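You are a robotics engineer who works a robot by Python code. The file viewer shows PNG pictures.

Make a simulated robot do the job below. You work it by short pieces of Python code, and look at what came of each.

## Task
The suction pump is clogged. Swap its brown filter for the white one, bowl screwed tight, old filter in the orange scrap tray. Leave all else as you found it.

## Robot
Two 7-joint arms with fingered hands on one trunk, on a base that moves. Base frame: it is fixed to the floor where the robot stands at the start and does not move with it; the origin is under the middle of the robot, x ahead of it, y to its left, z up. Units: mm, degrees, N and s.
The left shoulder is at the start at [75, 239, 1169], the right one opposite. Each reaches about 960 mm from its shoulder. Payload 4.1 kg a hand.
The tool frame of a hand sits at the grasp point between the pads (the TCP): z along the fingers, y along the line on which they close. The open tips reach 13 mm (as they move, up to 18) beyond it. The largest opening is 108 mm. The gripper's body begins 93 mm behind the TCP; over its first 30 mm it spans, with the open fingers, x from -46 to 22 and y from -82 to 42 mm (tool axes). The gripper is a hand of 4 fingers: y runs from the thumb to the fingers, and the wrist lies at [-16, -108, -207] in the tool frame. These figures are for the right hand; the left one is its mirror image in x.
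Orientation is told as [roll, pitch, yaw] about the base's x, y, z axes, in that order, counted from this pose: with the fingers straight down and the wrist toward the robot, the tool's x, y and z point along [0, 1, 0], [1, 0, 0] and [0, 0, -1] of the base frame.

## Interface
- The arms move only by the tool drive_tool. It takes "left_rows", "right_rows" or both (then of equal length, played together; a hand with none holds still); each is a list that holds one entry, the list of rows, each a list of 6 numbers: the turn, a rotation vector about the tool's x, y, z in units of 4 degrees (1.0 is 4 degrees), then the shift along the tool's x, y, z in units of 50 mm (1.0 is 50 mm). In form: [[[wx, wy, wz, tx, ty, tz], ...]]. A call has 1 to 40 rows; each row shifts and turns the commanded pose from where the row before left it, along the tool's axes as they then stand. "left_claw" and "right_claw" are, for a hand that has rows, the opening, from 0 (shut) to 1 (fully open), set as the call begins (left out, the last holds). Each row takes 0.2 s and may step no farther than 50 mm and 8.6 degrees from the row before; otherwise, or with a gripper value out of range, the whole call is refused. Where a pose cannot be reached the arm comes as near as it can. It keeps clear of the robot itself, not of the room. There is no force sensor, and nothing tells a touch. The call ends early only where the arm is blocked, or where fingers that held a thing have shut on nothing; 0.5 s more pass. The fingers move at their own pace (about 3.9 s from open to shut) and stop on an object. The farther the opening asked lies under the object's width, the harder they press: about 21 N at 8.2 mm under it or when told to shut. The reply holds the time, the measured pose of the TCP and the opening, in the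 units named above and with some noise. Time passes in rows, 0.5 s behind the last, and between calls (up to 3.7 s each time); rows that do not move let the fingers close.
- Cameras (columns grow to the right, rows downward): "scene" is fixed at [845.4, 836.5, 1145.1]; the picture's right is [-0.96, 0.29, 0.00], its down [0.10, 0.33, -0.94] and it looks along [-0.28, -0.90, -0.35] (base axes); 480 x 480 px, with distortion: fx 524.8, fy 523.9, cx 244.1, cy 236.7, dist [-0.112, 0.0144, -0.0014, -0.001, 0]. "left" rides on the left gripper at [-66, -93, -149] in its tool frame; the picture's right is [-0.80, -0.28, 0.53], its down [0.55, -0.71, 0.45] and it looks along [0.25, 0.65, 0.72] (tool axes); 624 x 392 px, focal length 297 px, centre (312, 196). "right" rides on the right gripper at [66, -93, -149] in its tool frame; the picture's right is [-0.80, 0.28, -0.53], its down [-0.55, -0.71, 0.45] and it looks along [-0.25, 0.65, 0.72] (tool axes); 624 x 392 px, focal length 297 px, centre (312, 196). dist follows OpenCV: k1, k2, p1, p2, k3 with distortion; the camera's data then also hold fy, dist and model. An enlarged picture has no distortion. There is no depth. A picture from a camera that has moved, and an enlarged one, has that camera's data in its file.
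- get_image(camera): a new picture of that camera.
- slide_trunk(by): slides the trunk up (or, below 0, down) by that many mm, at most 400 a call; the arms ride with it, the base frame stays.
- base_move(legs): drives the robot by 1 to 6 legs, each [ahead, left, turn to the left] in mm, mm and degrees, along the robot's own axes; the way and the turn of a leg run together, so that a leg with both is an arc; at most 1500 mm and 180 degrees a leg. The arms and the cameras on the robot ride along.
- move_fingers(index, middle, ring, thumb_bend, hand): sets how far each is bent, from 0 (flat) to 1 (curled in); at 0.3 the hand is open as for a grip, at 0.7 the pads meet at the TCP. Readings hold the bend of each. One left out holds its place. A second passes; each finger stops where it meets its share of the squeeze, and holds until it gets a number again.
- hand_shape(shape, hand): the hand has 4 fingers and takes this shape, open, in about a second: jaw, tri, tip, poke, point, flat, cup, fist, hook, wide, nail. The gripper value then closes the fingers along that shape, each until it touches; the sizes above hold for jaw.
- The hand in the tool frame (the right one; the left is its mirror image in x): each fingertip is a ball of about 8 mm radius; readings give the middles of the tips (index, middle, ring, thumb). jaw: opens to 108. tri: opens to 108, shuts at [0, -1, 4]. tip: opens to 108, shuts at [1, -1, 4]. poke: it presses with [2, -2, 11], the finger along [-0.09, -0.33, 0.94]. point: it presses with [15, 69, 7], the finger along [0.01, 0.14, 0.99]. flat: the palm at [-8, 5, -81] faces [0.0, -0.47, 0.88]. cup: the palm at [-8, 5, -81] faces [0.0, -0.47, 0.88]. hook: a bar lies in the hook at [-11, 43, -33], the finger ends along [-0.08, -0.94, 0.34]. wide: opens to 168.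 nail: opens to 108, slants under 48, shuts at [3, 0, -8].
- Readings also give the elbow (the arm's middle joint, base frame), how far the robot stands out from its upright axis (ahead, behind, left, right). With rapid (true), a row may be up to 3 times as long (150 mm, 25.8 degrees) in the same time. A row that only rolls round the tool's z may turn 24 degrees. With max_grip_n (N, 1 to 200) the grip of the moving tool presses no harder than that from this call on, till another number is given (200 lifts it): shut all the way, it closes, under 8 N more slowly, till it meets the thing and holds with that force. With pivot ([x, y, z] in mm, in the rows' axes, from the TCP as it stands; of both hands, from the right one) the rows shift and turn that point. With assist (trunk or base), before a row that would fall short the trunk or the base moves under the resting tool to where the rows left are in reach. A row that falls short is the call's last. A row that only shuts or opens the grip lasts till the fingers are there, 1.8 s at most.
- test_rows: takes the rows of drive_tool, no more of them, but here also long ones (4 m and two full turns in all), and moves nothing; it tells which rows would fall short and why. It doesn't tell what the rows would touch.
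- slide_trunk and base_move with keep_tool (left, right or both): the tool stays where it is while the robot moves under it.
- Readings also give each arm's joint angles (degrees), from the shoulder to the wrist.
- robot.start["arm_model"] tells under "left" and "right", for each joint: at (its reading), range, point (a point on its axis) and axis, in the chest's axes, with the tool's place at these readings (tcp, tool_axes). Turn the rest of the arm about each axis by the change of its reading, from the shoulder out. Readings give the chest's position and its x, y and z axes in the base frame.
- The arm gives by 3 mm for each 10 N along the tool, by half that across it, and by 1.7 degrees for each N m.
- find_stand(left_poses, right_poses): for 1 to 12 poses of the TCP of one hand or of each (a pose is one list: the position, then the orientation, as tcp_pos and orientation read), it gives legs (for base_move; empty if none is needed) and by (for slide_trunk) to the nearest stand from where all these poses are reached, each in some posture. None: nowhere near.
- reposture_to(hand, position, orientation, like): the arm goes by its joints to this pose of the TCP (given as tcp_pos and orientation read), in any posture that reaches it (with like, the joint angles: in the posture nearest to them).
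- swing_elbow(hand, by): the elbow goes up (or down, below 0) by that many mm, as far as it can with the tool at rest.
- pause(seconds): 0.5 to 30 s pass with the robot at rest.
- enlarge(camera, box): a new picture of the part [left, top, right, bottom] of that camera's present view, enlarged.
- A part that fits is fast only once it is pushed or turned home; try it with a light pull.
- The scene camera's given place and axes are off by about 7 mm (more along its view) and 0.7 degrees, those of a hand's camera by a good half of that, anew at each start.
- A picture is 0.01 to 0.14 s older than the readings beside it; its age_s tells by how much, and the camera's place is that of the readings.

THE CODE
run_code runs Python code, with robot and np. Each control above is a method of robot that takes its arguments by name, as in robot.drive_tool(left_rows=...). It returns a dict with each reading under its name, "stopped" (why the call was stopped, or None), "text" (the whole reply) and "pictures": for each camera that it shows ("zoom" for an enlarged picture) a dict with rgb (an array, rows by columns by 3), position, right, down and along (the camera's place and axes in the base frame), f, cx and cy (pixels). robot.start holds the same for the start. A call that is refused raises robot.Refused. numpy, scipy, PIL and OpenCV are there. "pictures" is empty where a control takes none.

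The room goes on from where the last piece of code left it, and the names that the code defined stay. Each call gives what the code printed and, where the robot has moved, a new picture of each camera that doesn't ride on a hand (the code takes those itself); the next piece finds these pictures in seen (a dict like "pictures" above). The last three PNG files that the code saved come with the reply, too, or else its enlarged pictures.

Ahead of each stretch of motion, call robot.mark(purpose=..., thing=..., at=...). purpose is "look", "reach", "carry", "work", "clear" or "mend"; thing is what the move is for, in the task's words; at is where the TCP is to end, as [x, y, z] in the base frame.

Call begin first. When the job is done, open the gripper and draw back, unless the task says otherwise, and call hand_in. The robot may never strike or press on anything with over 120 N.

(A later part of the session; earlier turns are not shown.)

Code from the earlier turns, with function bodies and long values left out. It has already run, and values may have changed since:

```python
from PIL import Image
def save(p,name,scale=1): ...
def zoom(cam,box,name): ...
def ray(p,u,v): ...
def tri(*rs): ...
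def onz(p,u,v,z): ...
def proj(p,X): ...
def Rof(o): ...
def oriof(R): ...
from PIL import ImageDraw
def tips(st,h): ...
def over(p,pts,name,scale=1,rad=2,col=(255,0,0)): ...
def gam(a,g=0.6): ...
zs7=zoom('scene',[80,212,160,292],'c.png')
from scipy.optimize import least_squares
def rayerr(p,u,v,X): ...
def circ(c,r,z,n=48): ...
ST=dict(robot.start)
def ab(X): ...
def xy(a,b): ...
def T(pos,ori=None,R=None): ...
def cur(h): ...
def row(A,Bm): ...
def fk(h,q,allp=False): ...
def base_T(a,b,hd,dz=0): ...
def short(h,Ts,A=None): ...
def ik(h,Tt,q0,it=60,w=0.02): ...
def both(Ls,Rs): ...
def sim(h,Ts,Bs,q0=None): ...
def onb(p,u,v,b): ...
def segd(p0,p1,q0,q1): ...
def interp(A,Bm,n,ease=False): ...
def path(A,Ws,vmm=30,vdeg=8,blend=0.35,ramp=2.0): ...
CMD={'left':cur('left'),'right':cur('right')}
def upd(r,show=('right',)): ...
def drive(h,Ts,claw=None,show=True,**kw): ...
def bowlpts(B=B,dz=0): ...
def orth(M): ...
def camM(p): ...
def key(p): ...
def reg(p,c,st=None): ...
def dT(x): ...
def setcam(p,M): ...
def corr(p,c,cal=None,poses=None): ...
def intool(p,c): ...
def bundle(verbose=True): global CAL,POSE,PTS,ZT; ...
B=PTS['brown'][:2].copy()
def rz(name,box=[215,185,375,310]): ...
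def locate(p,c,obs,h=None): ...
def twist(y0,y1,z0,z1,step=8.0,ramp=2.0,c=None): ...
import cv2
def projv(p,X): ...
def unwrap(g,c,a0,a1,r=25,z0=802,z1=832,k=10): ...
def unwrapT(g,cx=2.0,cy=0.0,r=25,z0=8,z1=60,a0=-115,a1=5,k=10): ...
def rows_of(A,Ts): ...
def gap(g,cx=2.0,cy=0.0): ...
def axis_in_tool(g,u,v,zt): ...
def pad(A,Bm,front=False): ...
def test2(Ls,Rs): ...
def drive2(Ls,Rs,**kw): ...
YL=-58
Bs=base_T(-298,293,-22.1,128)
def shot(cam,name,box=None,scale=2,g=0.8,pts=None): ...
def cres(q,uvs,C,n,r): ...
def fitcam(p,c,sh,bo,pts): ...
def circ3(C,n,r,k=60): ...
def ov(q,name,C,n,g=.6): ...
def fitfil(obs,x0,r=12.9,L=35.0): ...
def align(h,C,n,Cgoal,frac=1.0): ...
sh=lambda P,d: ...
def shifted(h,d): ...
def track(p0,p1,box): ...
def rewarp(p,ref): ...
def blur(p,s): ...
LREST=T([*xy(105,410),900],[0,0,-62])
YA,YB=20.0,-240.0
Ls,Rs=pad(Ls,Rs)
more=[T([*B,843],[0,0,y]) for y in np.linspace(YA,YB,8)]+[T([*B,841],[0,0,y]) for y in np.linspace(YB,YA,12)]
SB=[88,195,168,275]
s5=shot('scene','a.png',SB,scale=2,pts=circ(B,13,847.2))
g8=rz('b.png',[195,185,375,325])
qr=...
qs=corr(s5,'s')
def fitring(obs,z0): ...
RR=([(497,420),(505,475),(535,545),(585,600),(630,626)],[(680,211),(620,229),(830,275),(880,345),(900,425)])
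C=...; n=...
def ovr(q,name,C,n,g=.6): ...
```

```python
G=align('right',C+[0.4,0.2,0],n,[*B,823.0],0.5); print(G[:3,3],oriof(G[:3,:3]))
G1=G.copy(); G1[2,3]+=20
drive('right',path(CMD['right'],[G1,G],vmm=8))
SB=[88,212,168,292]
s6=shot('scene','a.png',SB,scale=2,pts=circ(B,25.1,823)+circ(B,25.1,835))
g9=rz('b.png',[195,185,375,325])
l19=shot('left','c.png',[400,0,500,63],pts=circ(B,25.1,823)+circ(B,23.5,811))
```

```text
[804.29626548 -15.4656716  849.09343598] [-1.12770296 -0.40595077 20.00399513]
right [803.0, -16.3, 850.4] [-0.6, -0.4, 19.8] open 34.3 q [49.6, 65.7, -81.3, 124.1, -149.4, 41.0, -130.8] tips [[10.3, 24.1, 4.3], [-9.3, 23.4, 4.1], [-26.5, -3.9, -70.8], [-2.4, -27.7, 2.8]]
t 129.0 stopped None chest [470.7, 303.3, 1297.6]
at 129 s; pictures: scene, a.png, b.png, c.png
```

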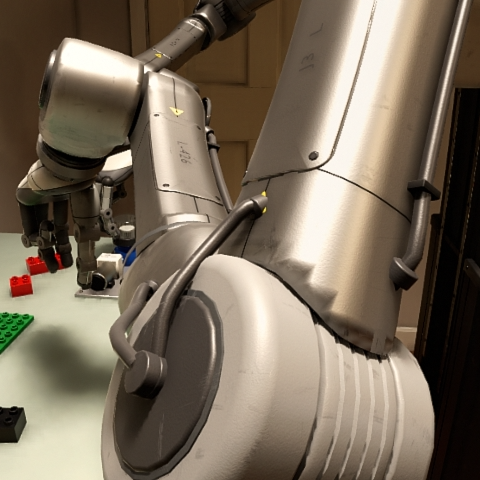

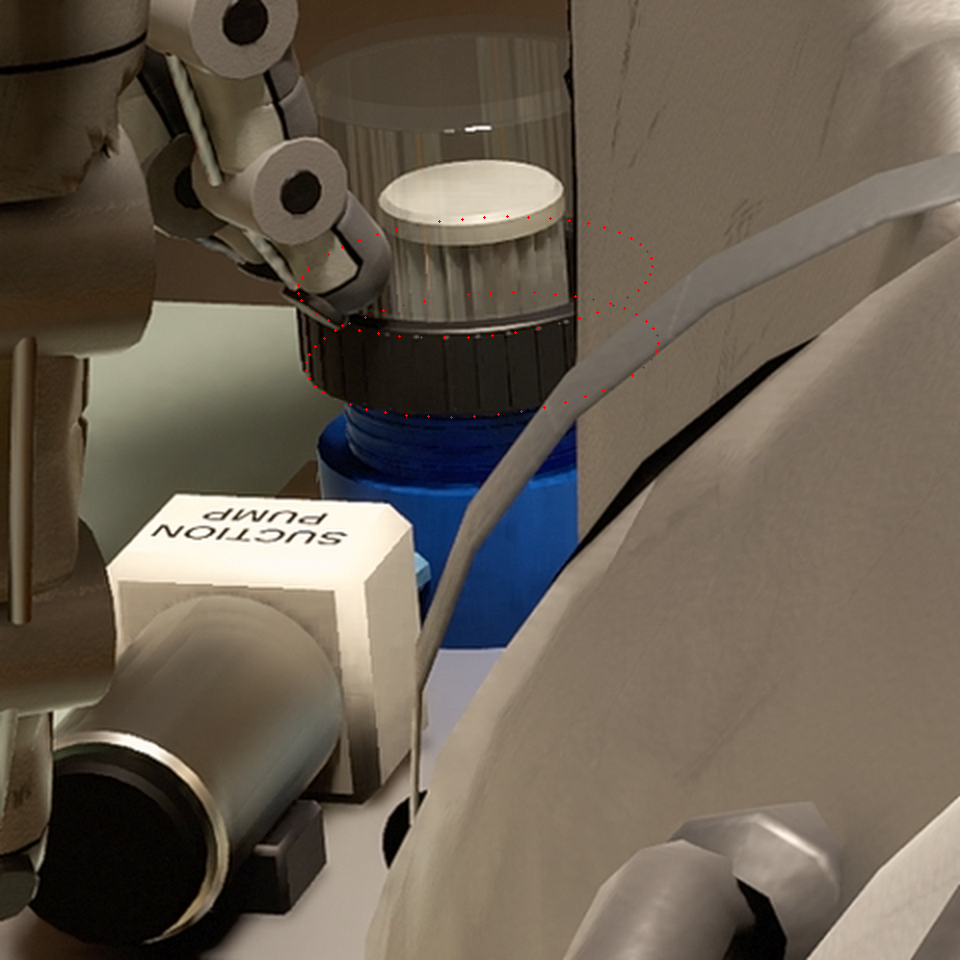

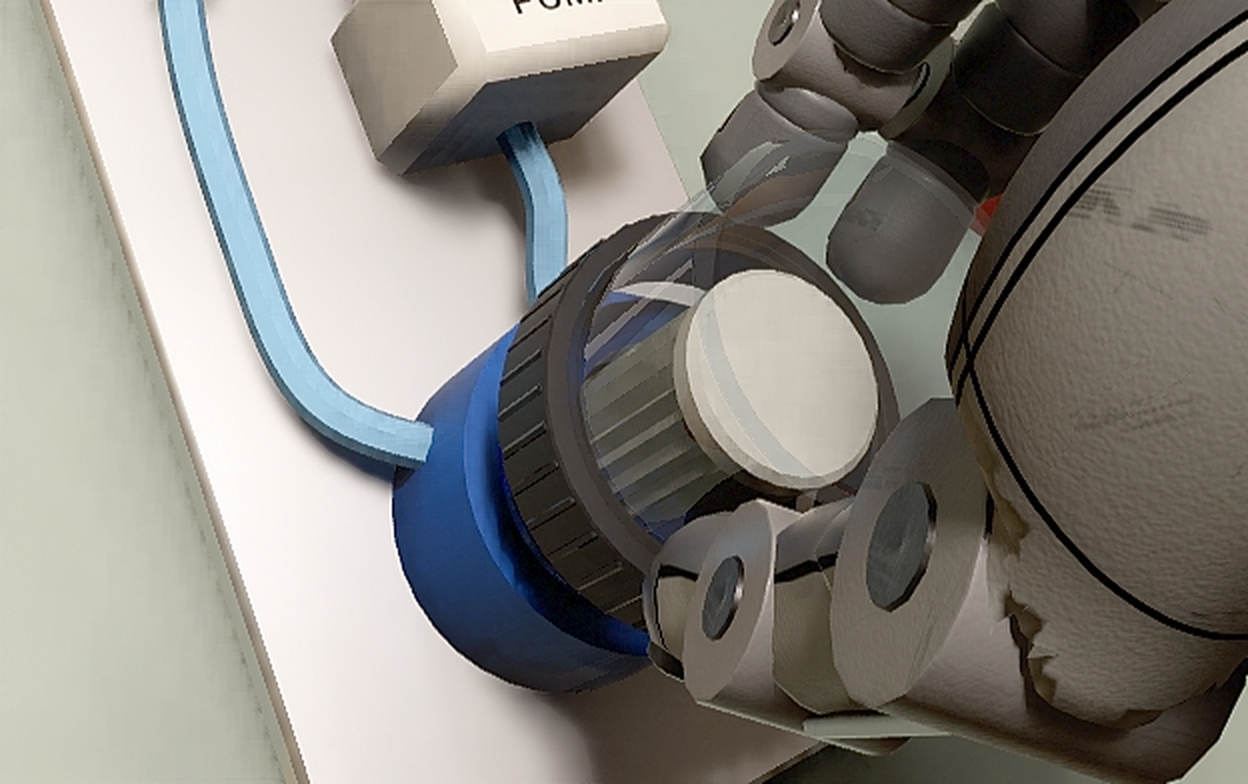

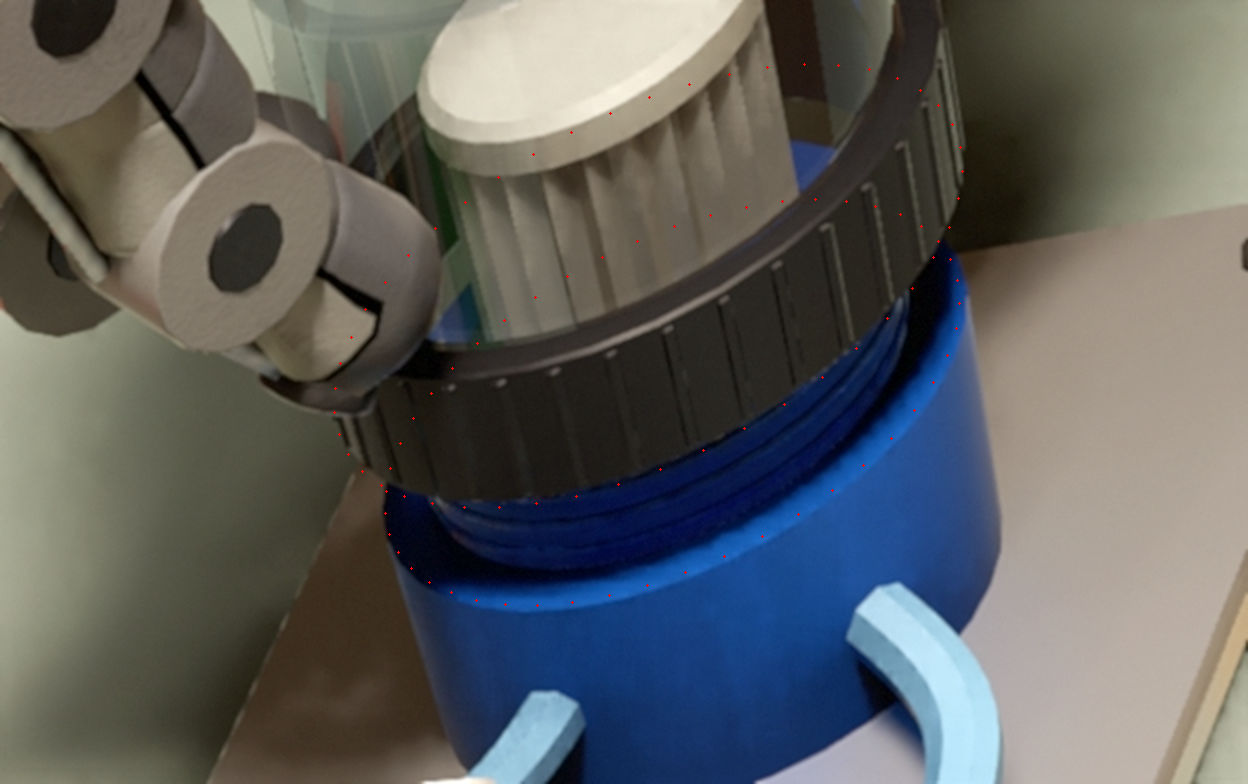

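```python
drive('right',[shifted('right',[0.2,0,-z]) for z in (1.5,3.5,5.5,7,7.8)])
def ringz(name=None):
    p=robot.enlarge(camera='scene',box=SB)['pictures']['zoom']; U=unwrap(p,'s',60,130,r=25,z0=804,z1=836)
    return p,U
U0=unwrap(zs7,'s',60,130,r=25,z0=804,z1=836)
def cmpU(Us,name):
    im=Image.fromarray(np.vstack(Us)); d=ImageDraw.Draw(im)
    for k in range(len(Us)):
        for z in range(806,836,2): d.line([0,k*256+(836-z)*8,12,k*256+(836-z)*8],fill=(255,255,0)); d.text((14,k*256+(836-z)*8-5),str(z),fill=(255,255,0))
    im.save(name)
s7,U1=ringz(); cmpU([U0,U1],'a.png')
l20=shot('left','c.png',[400,0,500,63],pts=circ(B,25.1,817)+circ(B,23.5,811))
print(CMD['right'][:3,3])
```

```text
right [804.3, -16.9, 844.2] [-0.6, -0.4, 19.8] open 34.2 q [49.2, 65.3, -81.5, 123.3, -149.8, 40.5, -130.9] tips [[11.2, 22.9, 3.3], [-9.3, 23.4, 4.1], [-26.5, -3.9, -70.8], [-2.6, -28.8, 2.6]]
t 130.5 stopped None chest [470.2, 302.4, 1297.8]
[804.49626548 -15.4656716  841.29343598]
at 131 s; pictures: scene, a.png, c.png
```

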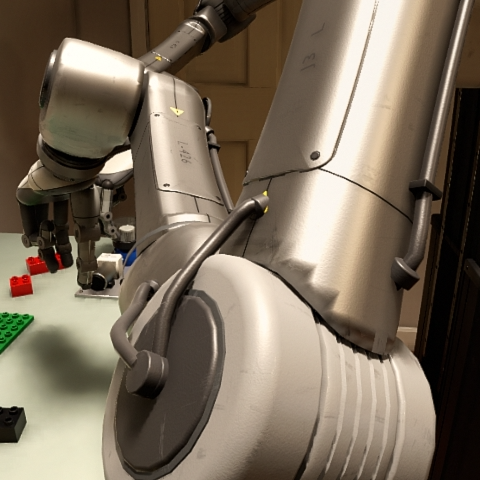

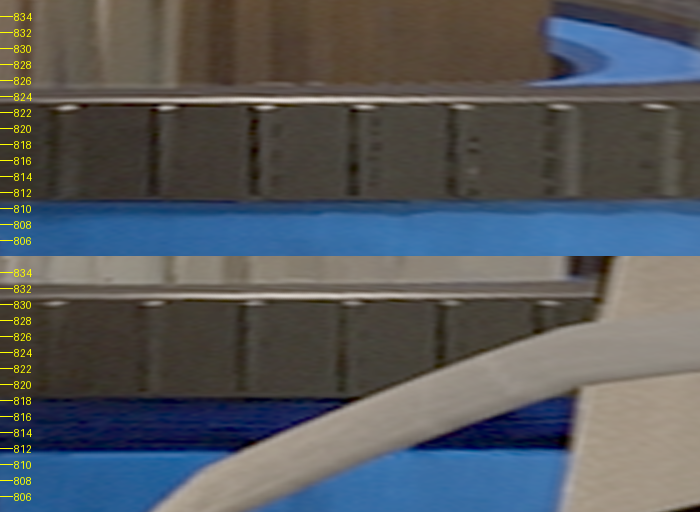

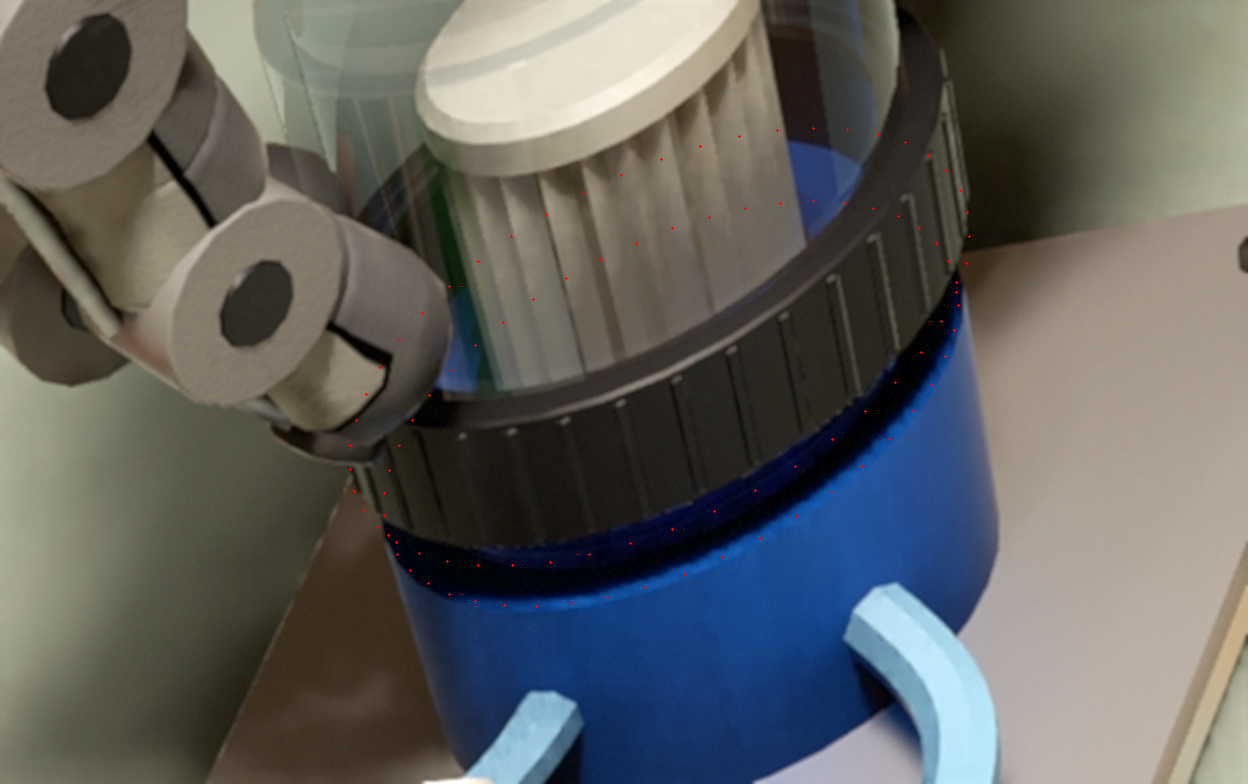

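```python
Bc=B+[0.7,0.7]; z=CMD['right'][2,3]
robot.mark(purpose='work',thing='filter bowl (screw on)',at=[float(B[0]),float(B[1]),z-1.5])
Ts=twist(YA,YB,z,z-1.5,step=8.2,c=Bc)
E=np.linalg.inv(T([*Bc,z],[0,0,YA]))@CMD['right']
Es=interp(E,np.eye(4),len(Ts))
Ts=[t@e for t,e in zip(Ts,Es)]
s=short('right',Ts,CMD['right']); print(len(Ts),s)
if s.startswith('every'):
    drive('right',Ts)
    s8,U2=ringz(); cmpU([U0,U1,U2],'a.png')
    l21=shot('left','c.png',[400,0,500,63],pts=circ(B,25.1,817)+circ(B,23.5,811))
    g10=rz('b.png')
```

```text
34 every row is in reach
right [801.4, -17.3, 842.8] [0.0, -0.1, 120.3] open 34.7 q [46.0, 50.7, -71.0, 89.9, -76.3, 74.9, 75.1] tips [[10.1, 23.2, 3.7], [-9.3, 23.4, 4.1], [-26.5, -3.9, -70.8], [-2.5, -28.4, 3.1]]
t 137.8 stopped None chest [472.1, 302.5, 1297.5]
at 138 s; pictures: scene, a.png, c.png, b.png
```

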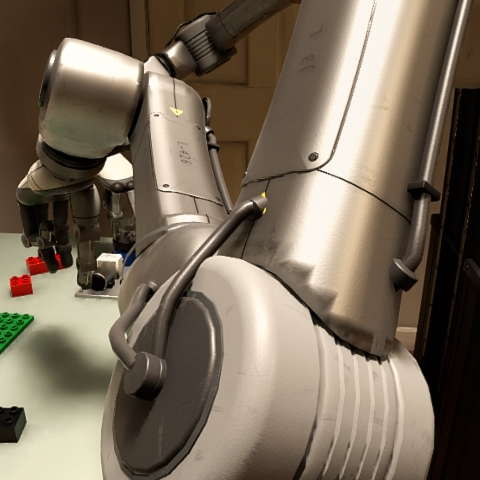

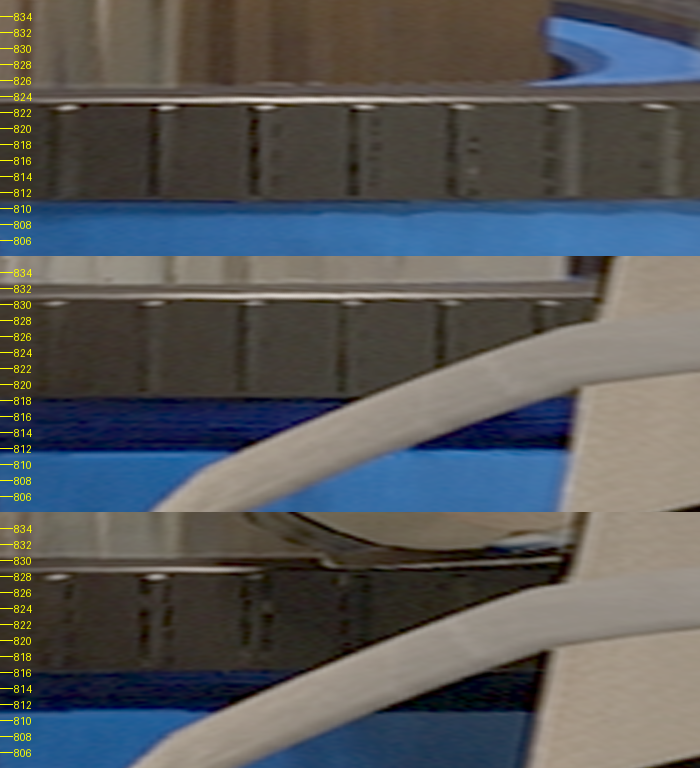

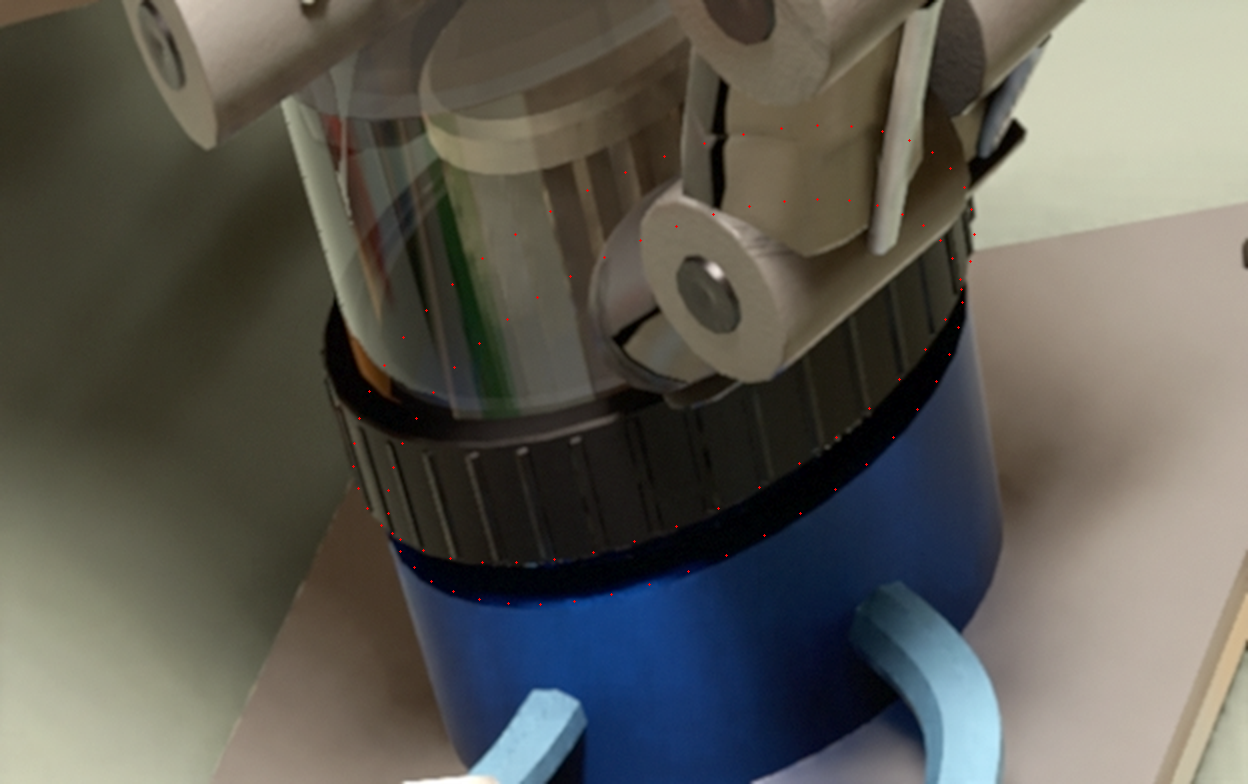

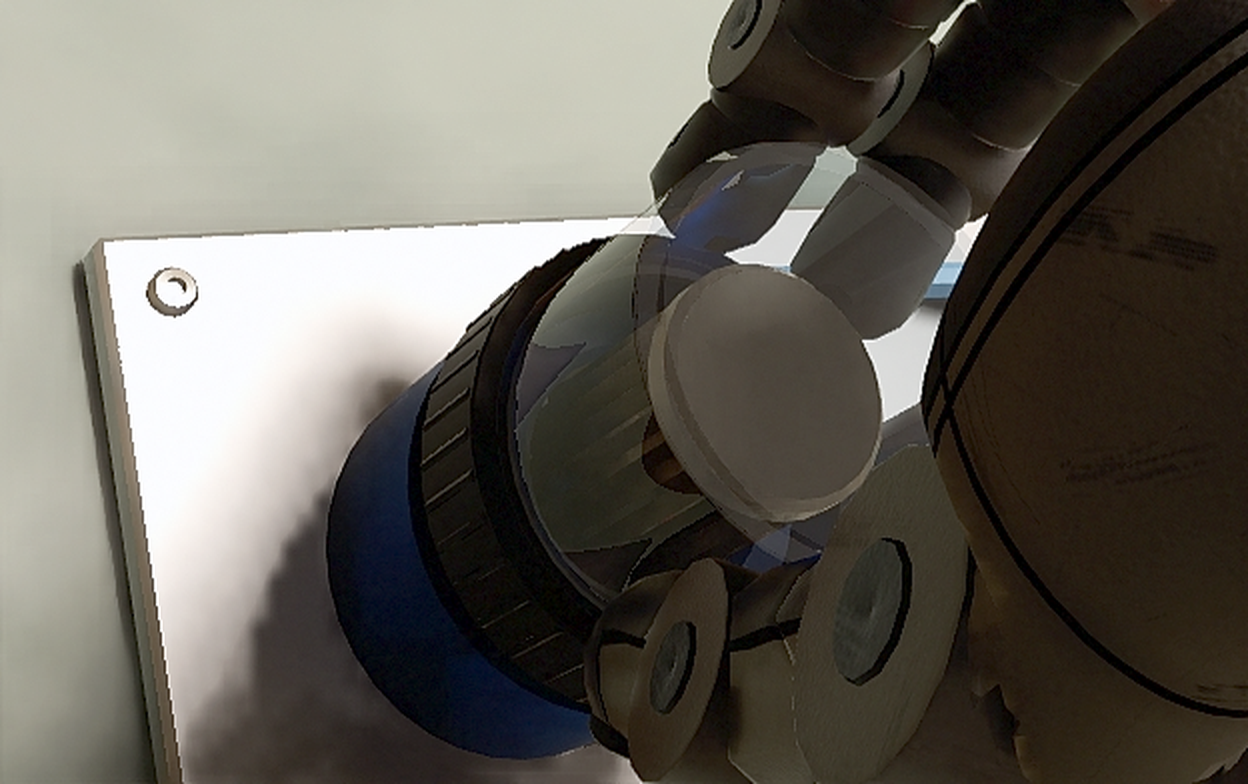

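```python
def ringbottom(U):
    U=U.astype(float); bl=((U[...,2]-U[...,0])/(U.sum(-1)+30))[:,10:130].mean(1); d=np.gradient(cv2.GaussianBlur(bl[:,None],(1,7),1.5).ravel()); i=110+np.argmax(d[110:215]); return round(836-i/8,2)
print([ringbottom(U) for U in (U0,U1,U2)])
Us=[U0,U2]
for k,z in enumerate((842.3,840.8)):
    robot.mark(purpose='work',thing='filter bowl (screw on)',at=[float(B[0]),float(B[1]),z-2])
    a=T([*Bc,z],[0,0,YB])
    Ts=[a,a]+twist(YB,YA,z,z,step=16,c=Bc)
    s=short('right',Ts,CMD['right']); assert s.startswith('every'),s
    r=drive('right',Ts,claw=0.56); assert not r['stopped']
    assert np.linalg.norm(np.array(ST['right_tcp_pos'][:2])-B)<4
    r=drive('right',[CMD['right']]+twist(YA,YB,z,z-2.0,step=8.4,c=Bc),claw=0.0); assert not r['stopped']
    p,U=ringz(); Us.append(U); print('ring bottom',ringbottom(U))
    if ringbottom(Us[-2])-ringbottom(U)<1.2: break
cmpU(Us,'a.png')
l22=shot('left','c.png',[400,0,500,63]); g11=rz('b.png')
```

```text
[np.float64(811.12), np.float64(812.12), np.float64(815.88)]
right [801.5, -16.9, 845.6] [-0.3, 0.0, 20.0] open 60.3 q [65.0, 63.4, -100.3, 125.2, -159.2, 38.4, -112.0] tips [[9.3, 38.3, 3.7], [-8.9, 37.4, 4.3], [-27.9, -7.8, -59.7], [-4.4, -37.5, 2.0]]
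t 143.0 stopped None chest [472.0, 302.4, 1297.5]
right [801.1, -17.8, 843.5] [0.3, -0.2, 119.9] open 34.8 q [47.1, 51.2, -73.0, 90.0, -74.9, 73.6, 75.0] tips [[9.6, 24.1, 3.8], [-9.0, 24.1, 4.0], [-27.6, -4.3, -71.4], [-2.1, -27.4, 3.5]]
t 151.3 stopped None chest [471.3, 302.4, 1298.2]
ring bottom 813.88
right [801.8, -16.7, 842.1] [-0.4, -0.1, 20.3] open 59.7 q [63.1, 63.6, -98.4, 124.5, -158.1, 38.1, -114.6] tips [[9.6, 36.6, 4.1], [-8.0, 38.6, 3.6], [-26.8, -6.3, -60.1], [-5.1, -39.0, 3.4]]
t 157.6 stopped None chest [471.4, 302.9, 1298.5]
right [801.4, -17.1, 840.9] [0.2, -0.2, 120.0] open 33.3 q [48.1, 51.2, -74.7, 89.7, -74.1, 72.4, 74.5] tips [[10.5, 24.5, 3.9], [-10.2, 24.3, 3.4], [-27.0, -4.7, -71.8], [-1.5, -28.4, 2.3]]
t 165.9 stopped None chest [471.8, 302.8, 1297.9]
ring bottom 811.62
at 166 s; pictures: scene, a.png, c.png, b.png
```

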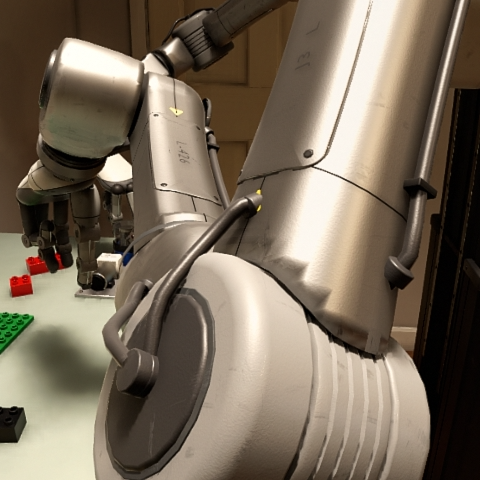

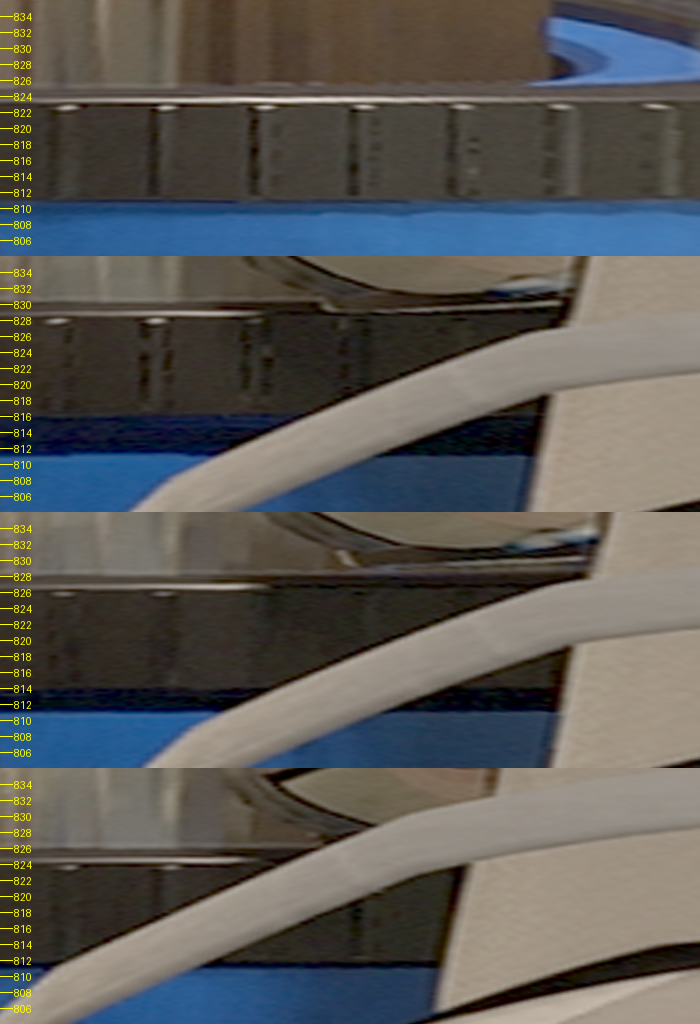

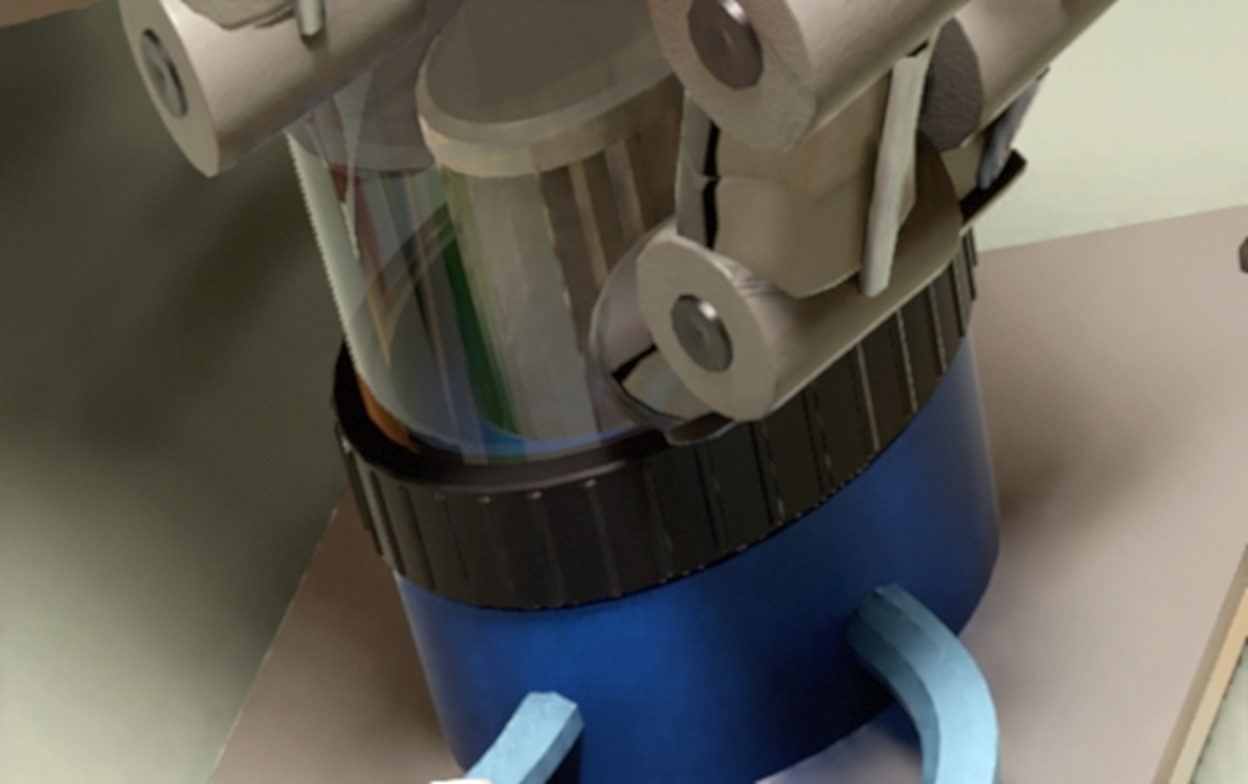

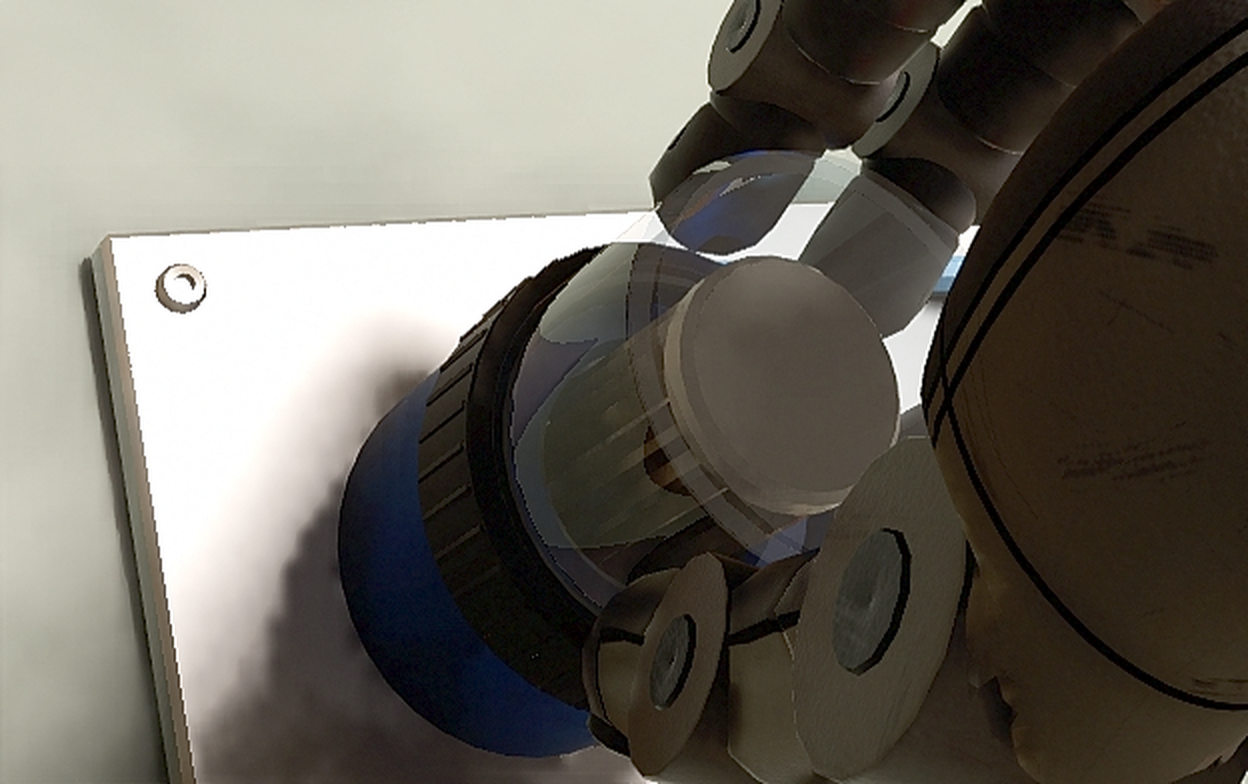

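```python
z=838.3; Y1=-55.0
robot.mark(purpose='work',thing='filter bowl (screw tight)',at=[float(B[0]),float(B[1]),z-1])
a=T([*Bc,839.5],[0,0,YB])
Ts=[a,a]+twist(YB,Y1,z,z,step=16,c=Bc)
s=short('right',Ts,CMD['right']); assert s.startswith('every'),s
r=drive('right',Ts,claw=0.56); assert not r['stopped']
p,Ua=ringz(); l23=shot('left','c.png',[400,0,500,63])
r=drive('right',[CMD['right']]+twist(Y1,Y1-135,z,z-1.1,step=7.5,ramp=3,c=Bc),claw=0.0)
p,Ub=ringz(); cmpU([U0,Us[-1],Ua,Ub],'a.png')
l24=shot('left','c.png',[400,0,500,63]); g12=rz('b.png')
```

```text
right [801.5, -15.6, 837.6] [-0.2, 0.1, -55.0] open 59.7 q [80.9, 34.2, -116.9, 121.3, -140.6, 86.8, -26.4] tips [[9.2, 38.0, 3.3], [-9.2, 38.0, 4.4], [-26.1, -7.6, -60.1], [-4.5, -38.0, 3.1]]
t 171.2 stopped None chest [472.5, 303.5, 1296.6]
right [802.3, -15.4, 836.0] [0.1, -0.3, 171.1] open 33.2 q [57.9, 40.8, -83.3, 85.2, -84.2, 93.4, 41.6] tips [[10.2, 25.0, 4.9], [-9.1, 23.8, 4.0], [-26.7, -4.1, -70.9], [-1.7, -27.6, 2.8]]
t 177.1 stopped None chest [472.1, 304.8, 1298.4]
at 177 s; pictures: scene, a.png, c.png, b.png
```

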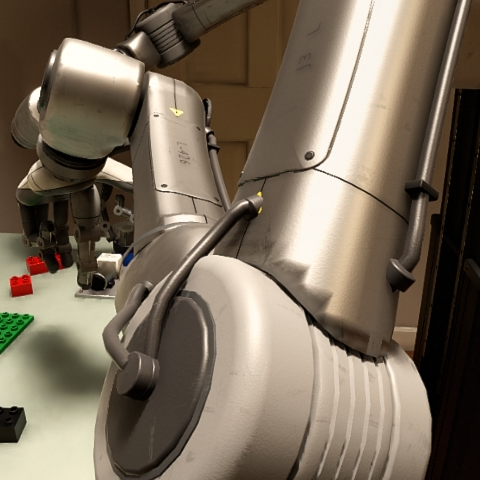

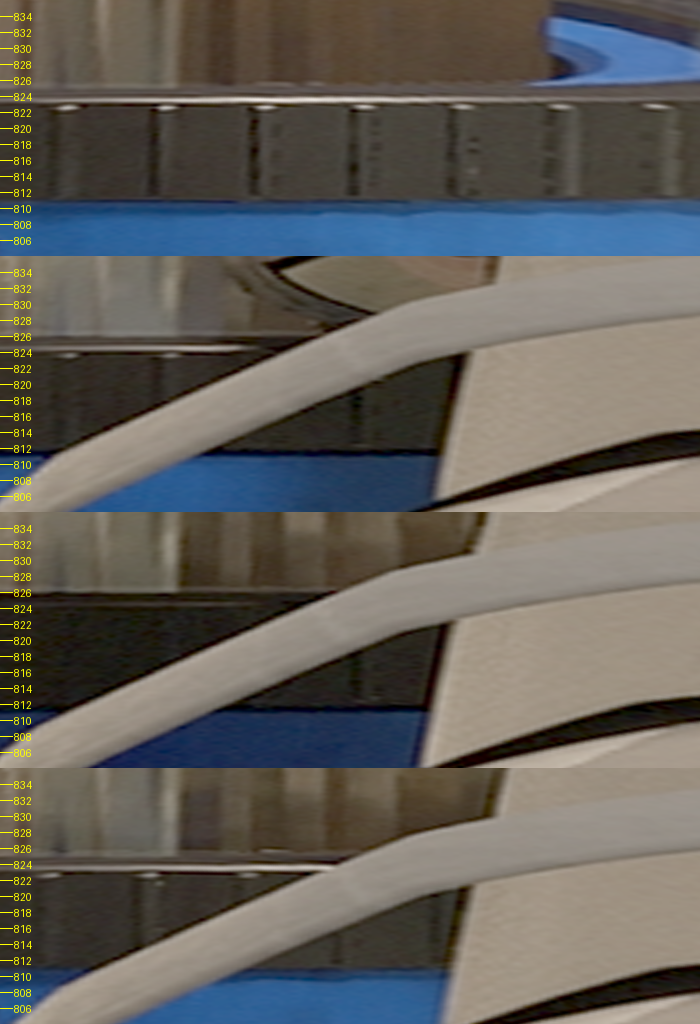

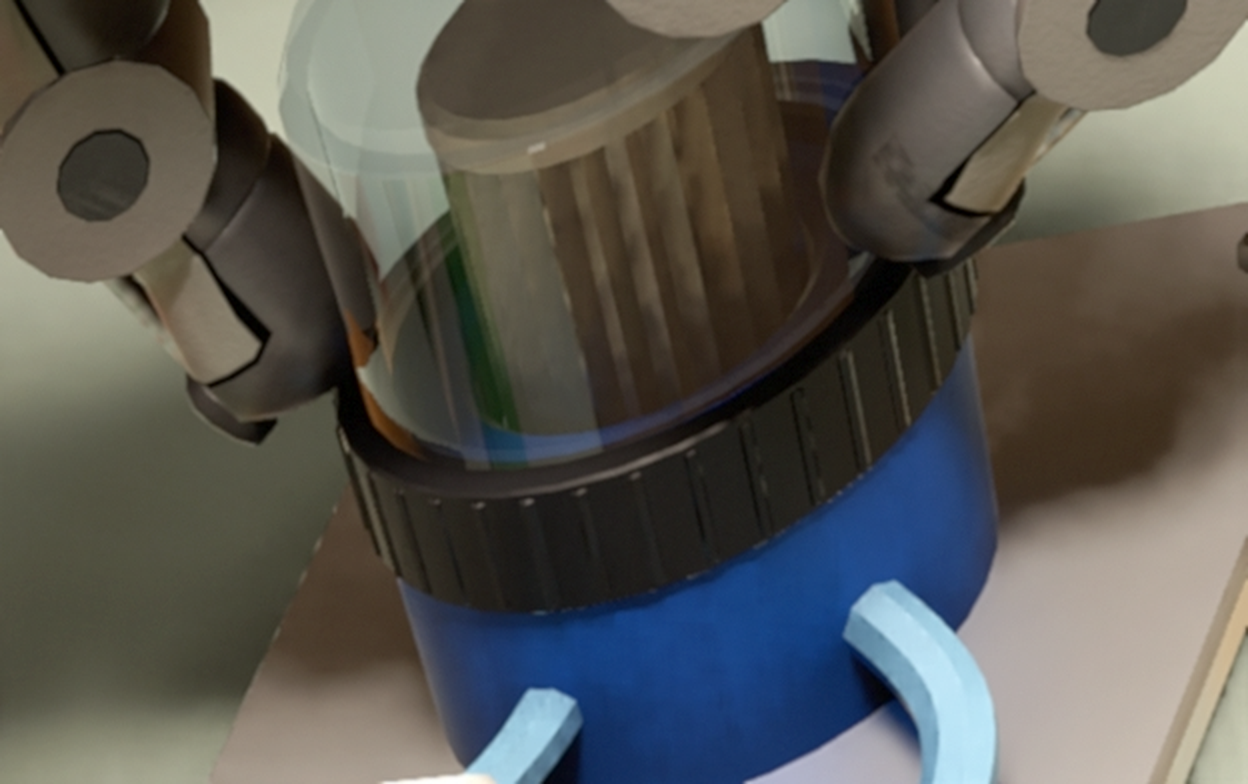

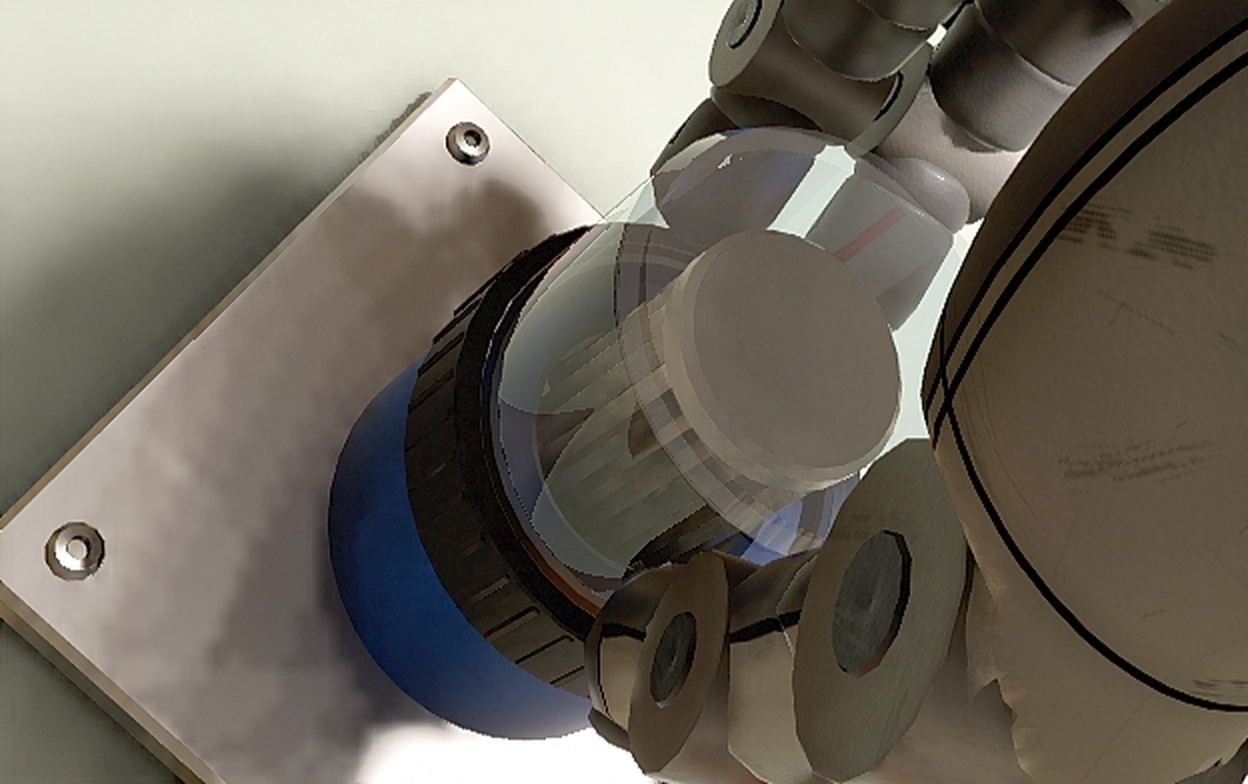

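```python
z=CMD['right'][2,3]
r=drive('right',twist(Y1-135,Y1-150,z,z,step=4,ramp=1,c=Bc))
p,Uc=ringz(); cmpU([U0,Ub,Uc],'a.png')
l25=shot('left','c.png',[400,0,500,63]); g13=rz('b.png')
print('ring',track(l24,l25,(440,470,800,590)),'tube',track(l24,l25,(820,560,1010,760)))
```

```text
right [802.5, -15.1, 837.0] [-0.1, 0.0, 156.6] open 33.0 q [55.0, 43.4, -80.2, 85.3, -80.6, 88.8, 50.5] tips [[11.1, 24.6, 3.6], [-9.1, 23.8, 4.0], [-26.7, -4.1, -70.9], [-2.3, -27.7, 2.4]]
t 178.6 stopped None chest [471.4, 303.9, 1297.4]
ring [ 54.38 -51.81   0.59] tube [ 6.03 -3.61  0.95]
at 179 s; pictures: scene, a.png, c.png, b.png
```

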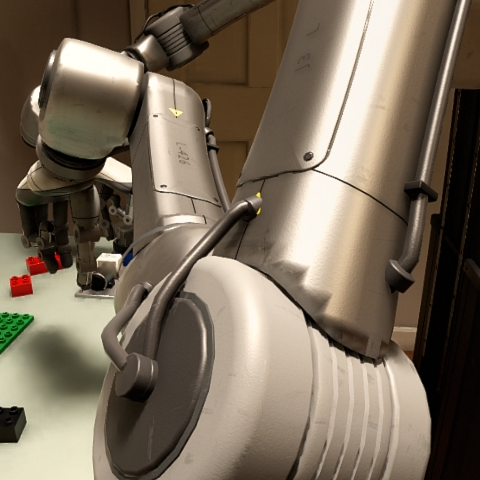

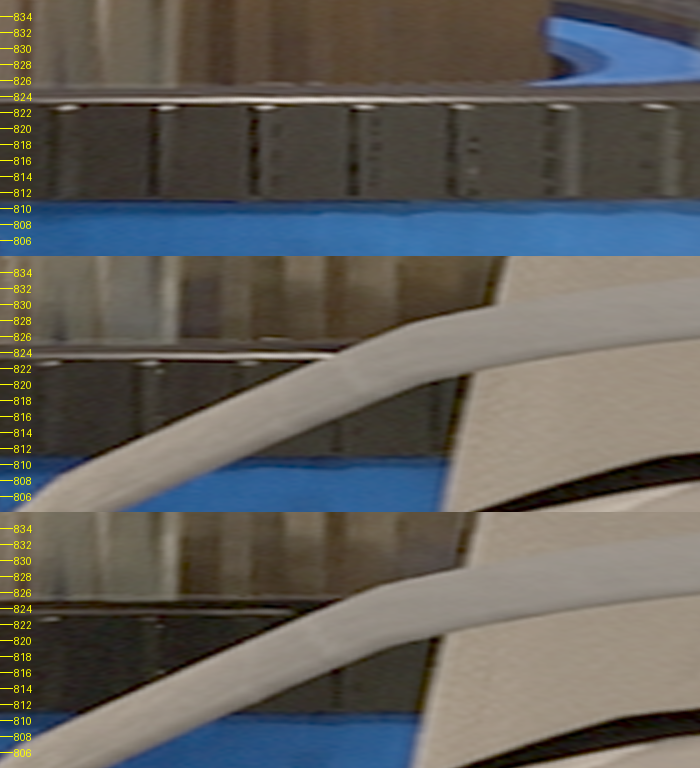

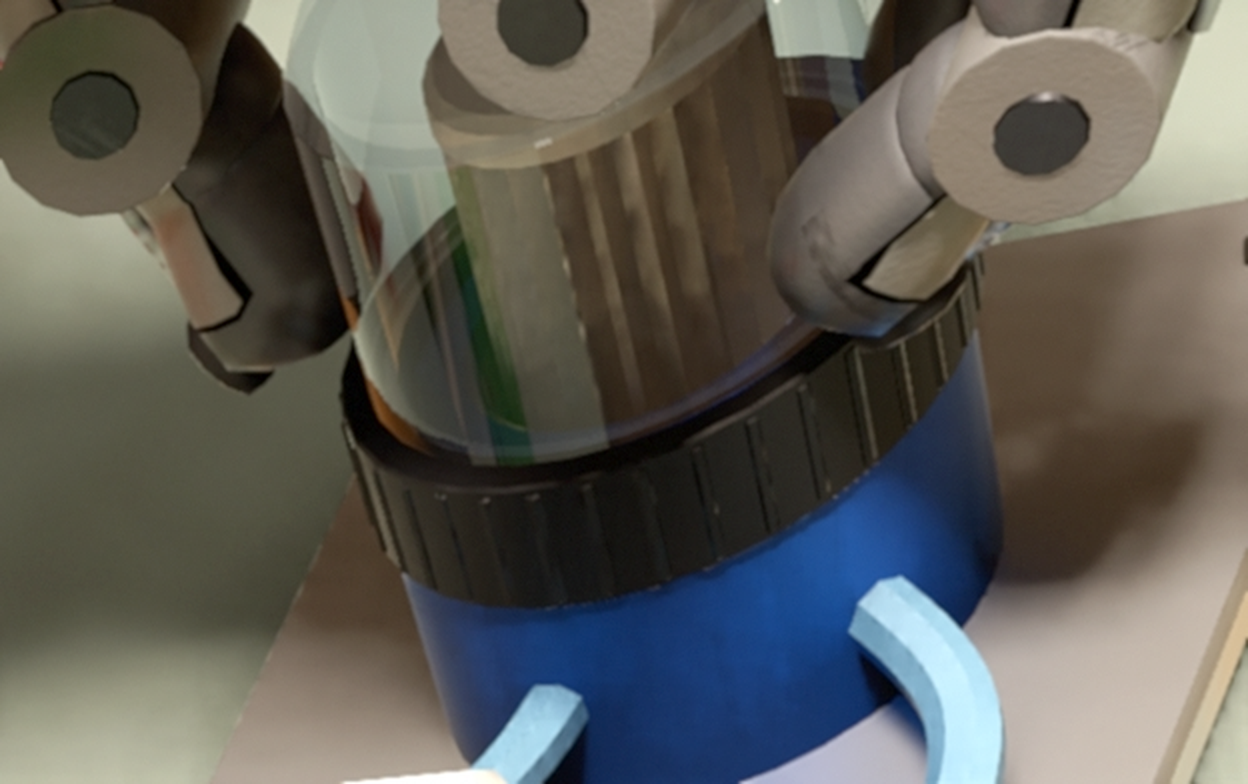

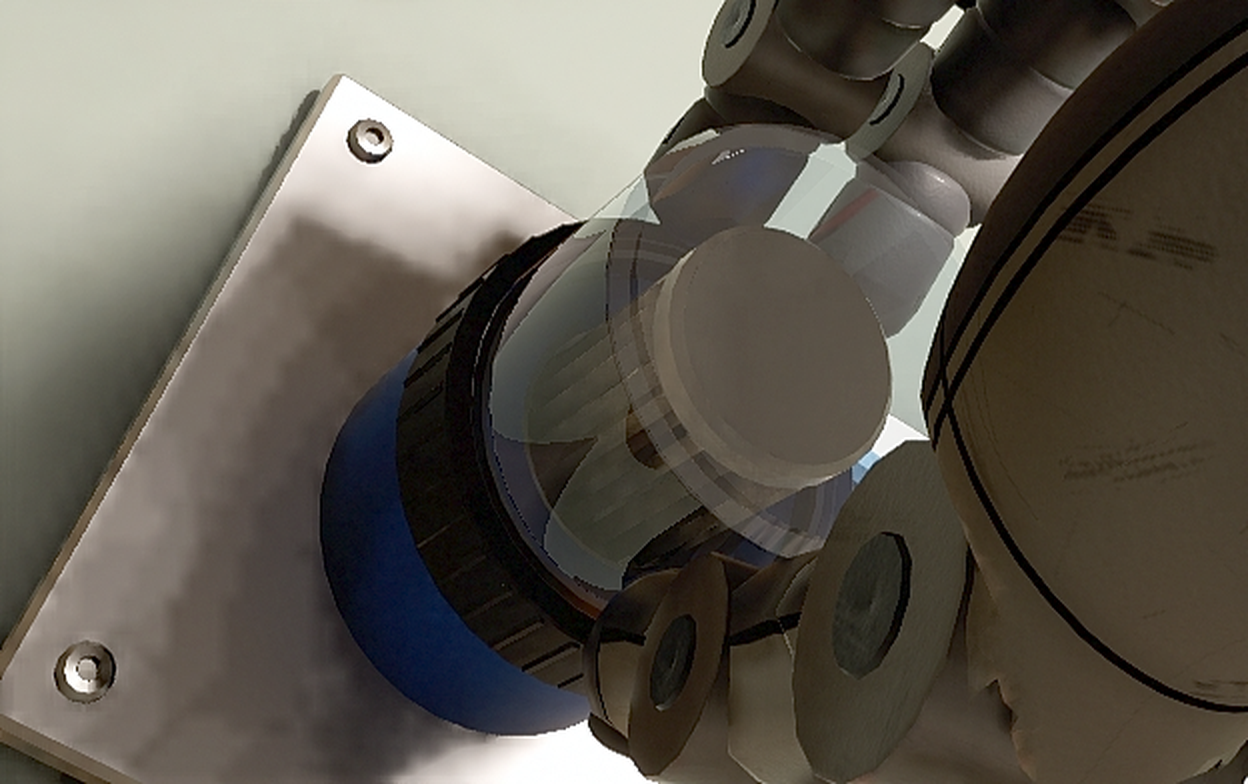

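```python
END=T([*xy(60,50),950],[0,0,-185])
robot.mark(purpose='clear',thing='filter bowl',at=[float(v) for v in END[:3,3]])
Ts=[CMD['right']]+path(CMD['right'],[T([*Bc,895],[0,0,Y1-150]),END],vmm=[16,28],blend=0.3)
s=short('right',Ts,CMD['right']); assert s.startswith('every'),s
drive('right',Ts,claw=0.7)
p,Ud=ringz(); cmpU([U0,Ud],'a.png')
l26=shot('left','b.png'); r20=shot('right','c.png')
cL=corr(l26,'l'); print({k:(proj(cL,PTS[k])*2).round() for k in ('screwN','screwF','T_red1','T_red2','T_green')})
```

```text
right [709.7, -61.6, 947.9] [-0.2, 0.1, 175.2] open 75.0 q [59.3, 59.7, -78.9, 112.2, -80.4, 98.0, 47.1] tips [[8.7, 45.4, 5.7], [-8.9, 45.7, 4.4], [-26.8, -6.7, -59.6], [-5.6, -46.3, 3.5]]
t 182.5 stopped None chest [473.3, 301.6, 1297.4]
{'screwN': array([905., 280.]), 'screwF': array([1003.,   37.]), 'T_red1': array([671., 277.]), 'T_red2': array([747., 157.]), 'T_green': array([669., 385.])}
at 182 s; pictures: scene, a.png, b.png, c.png
```

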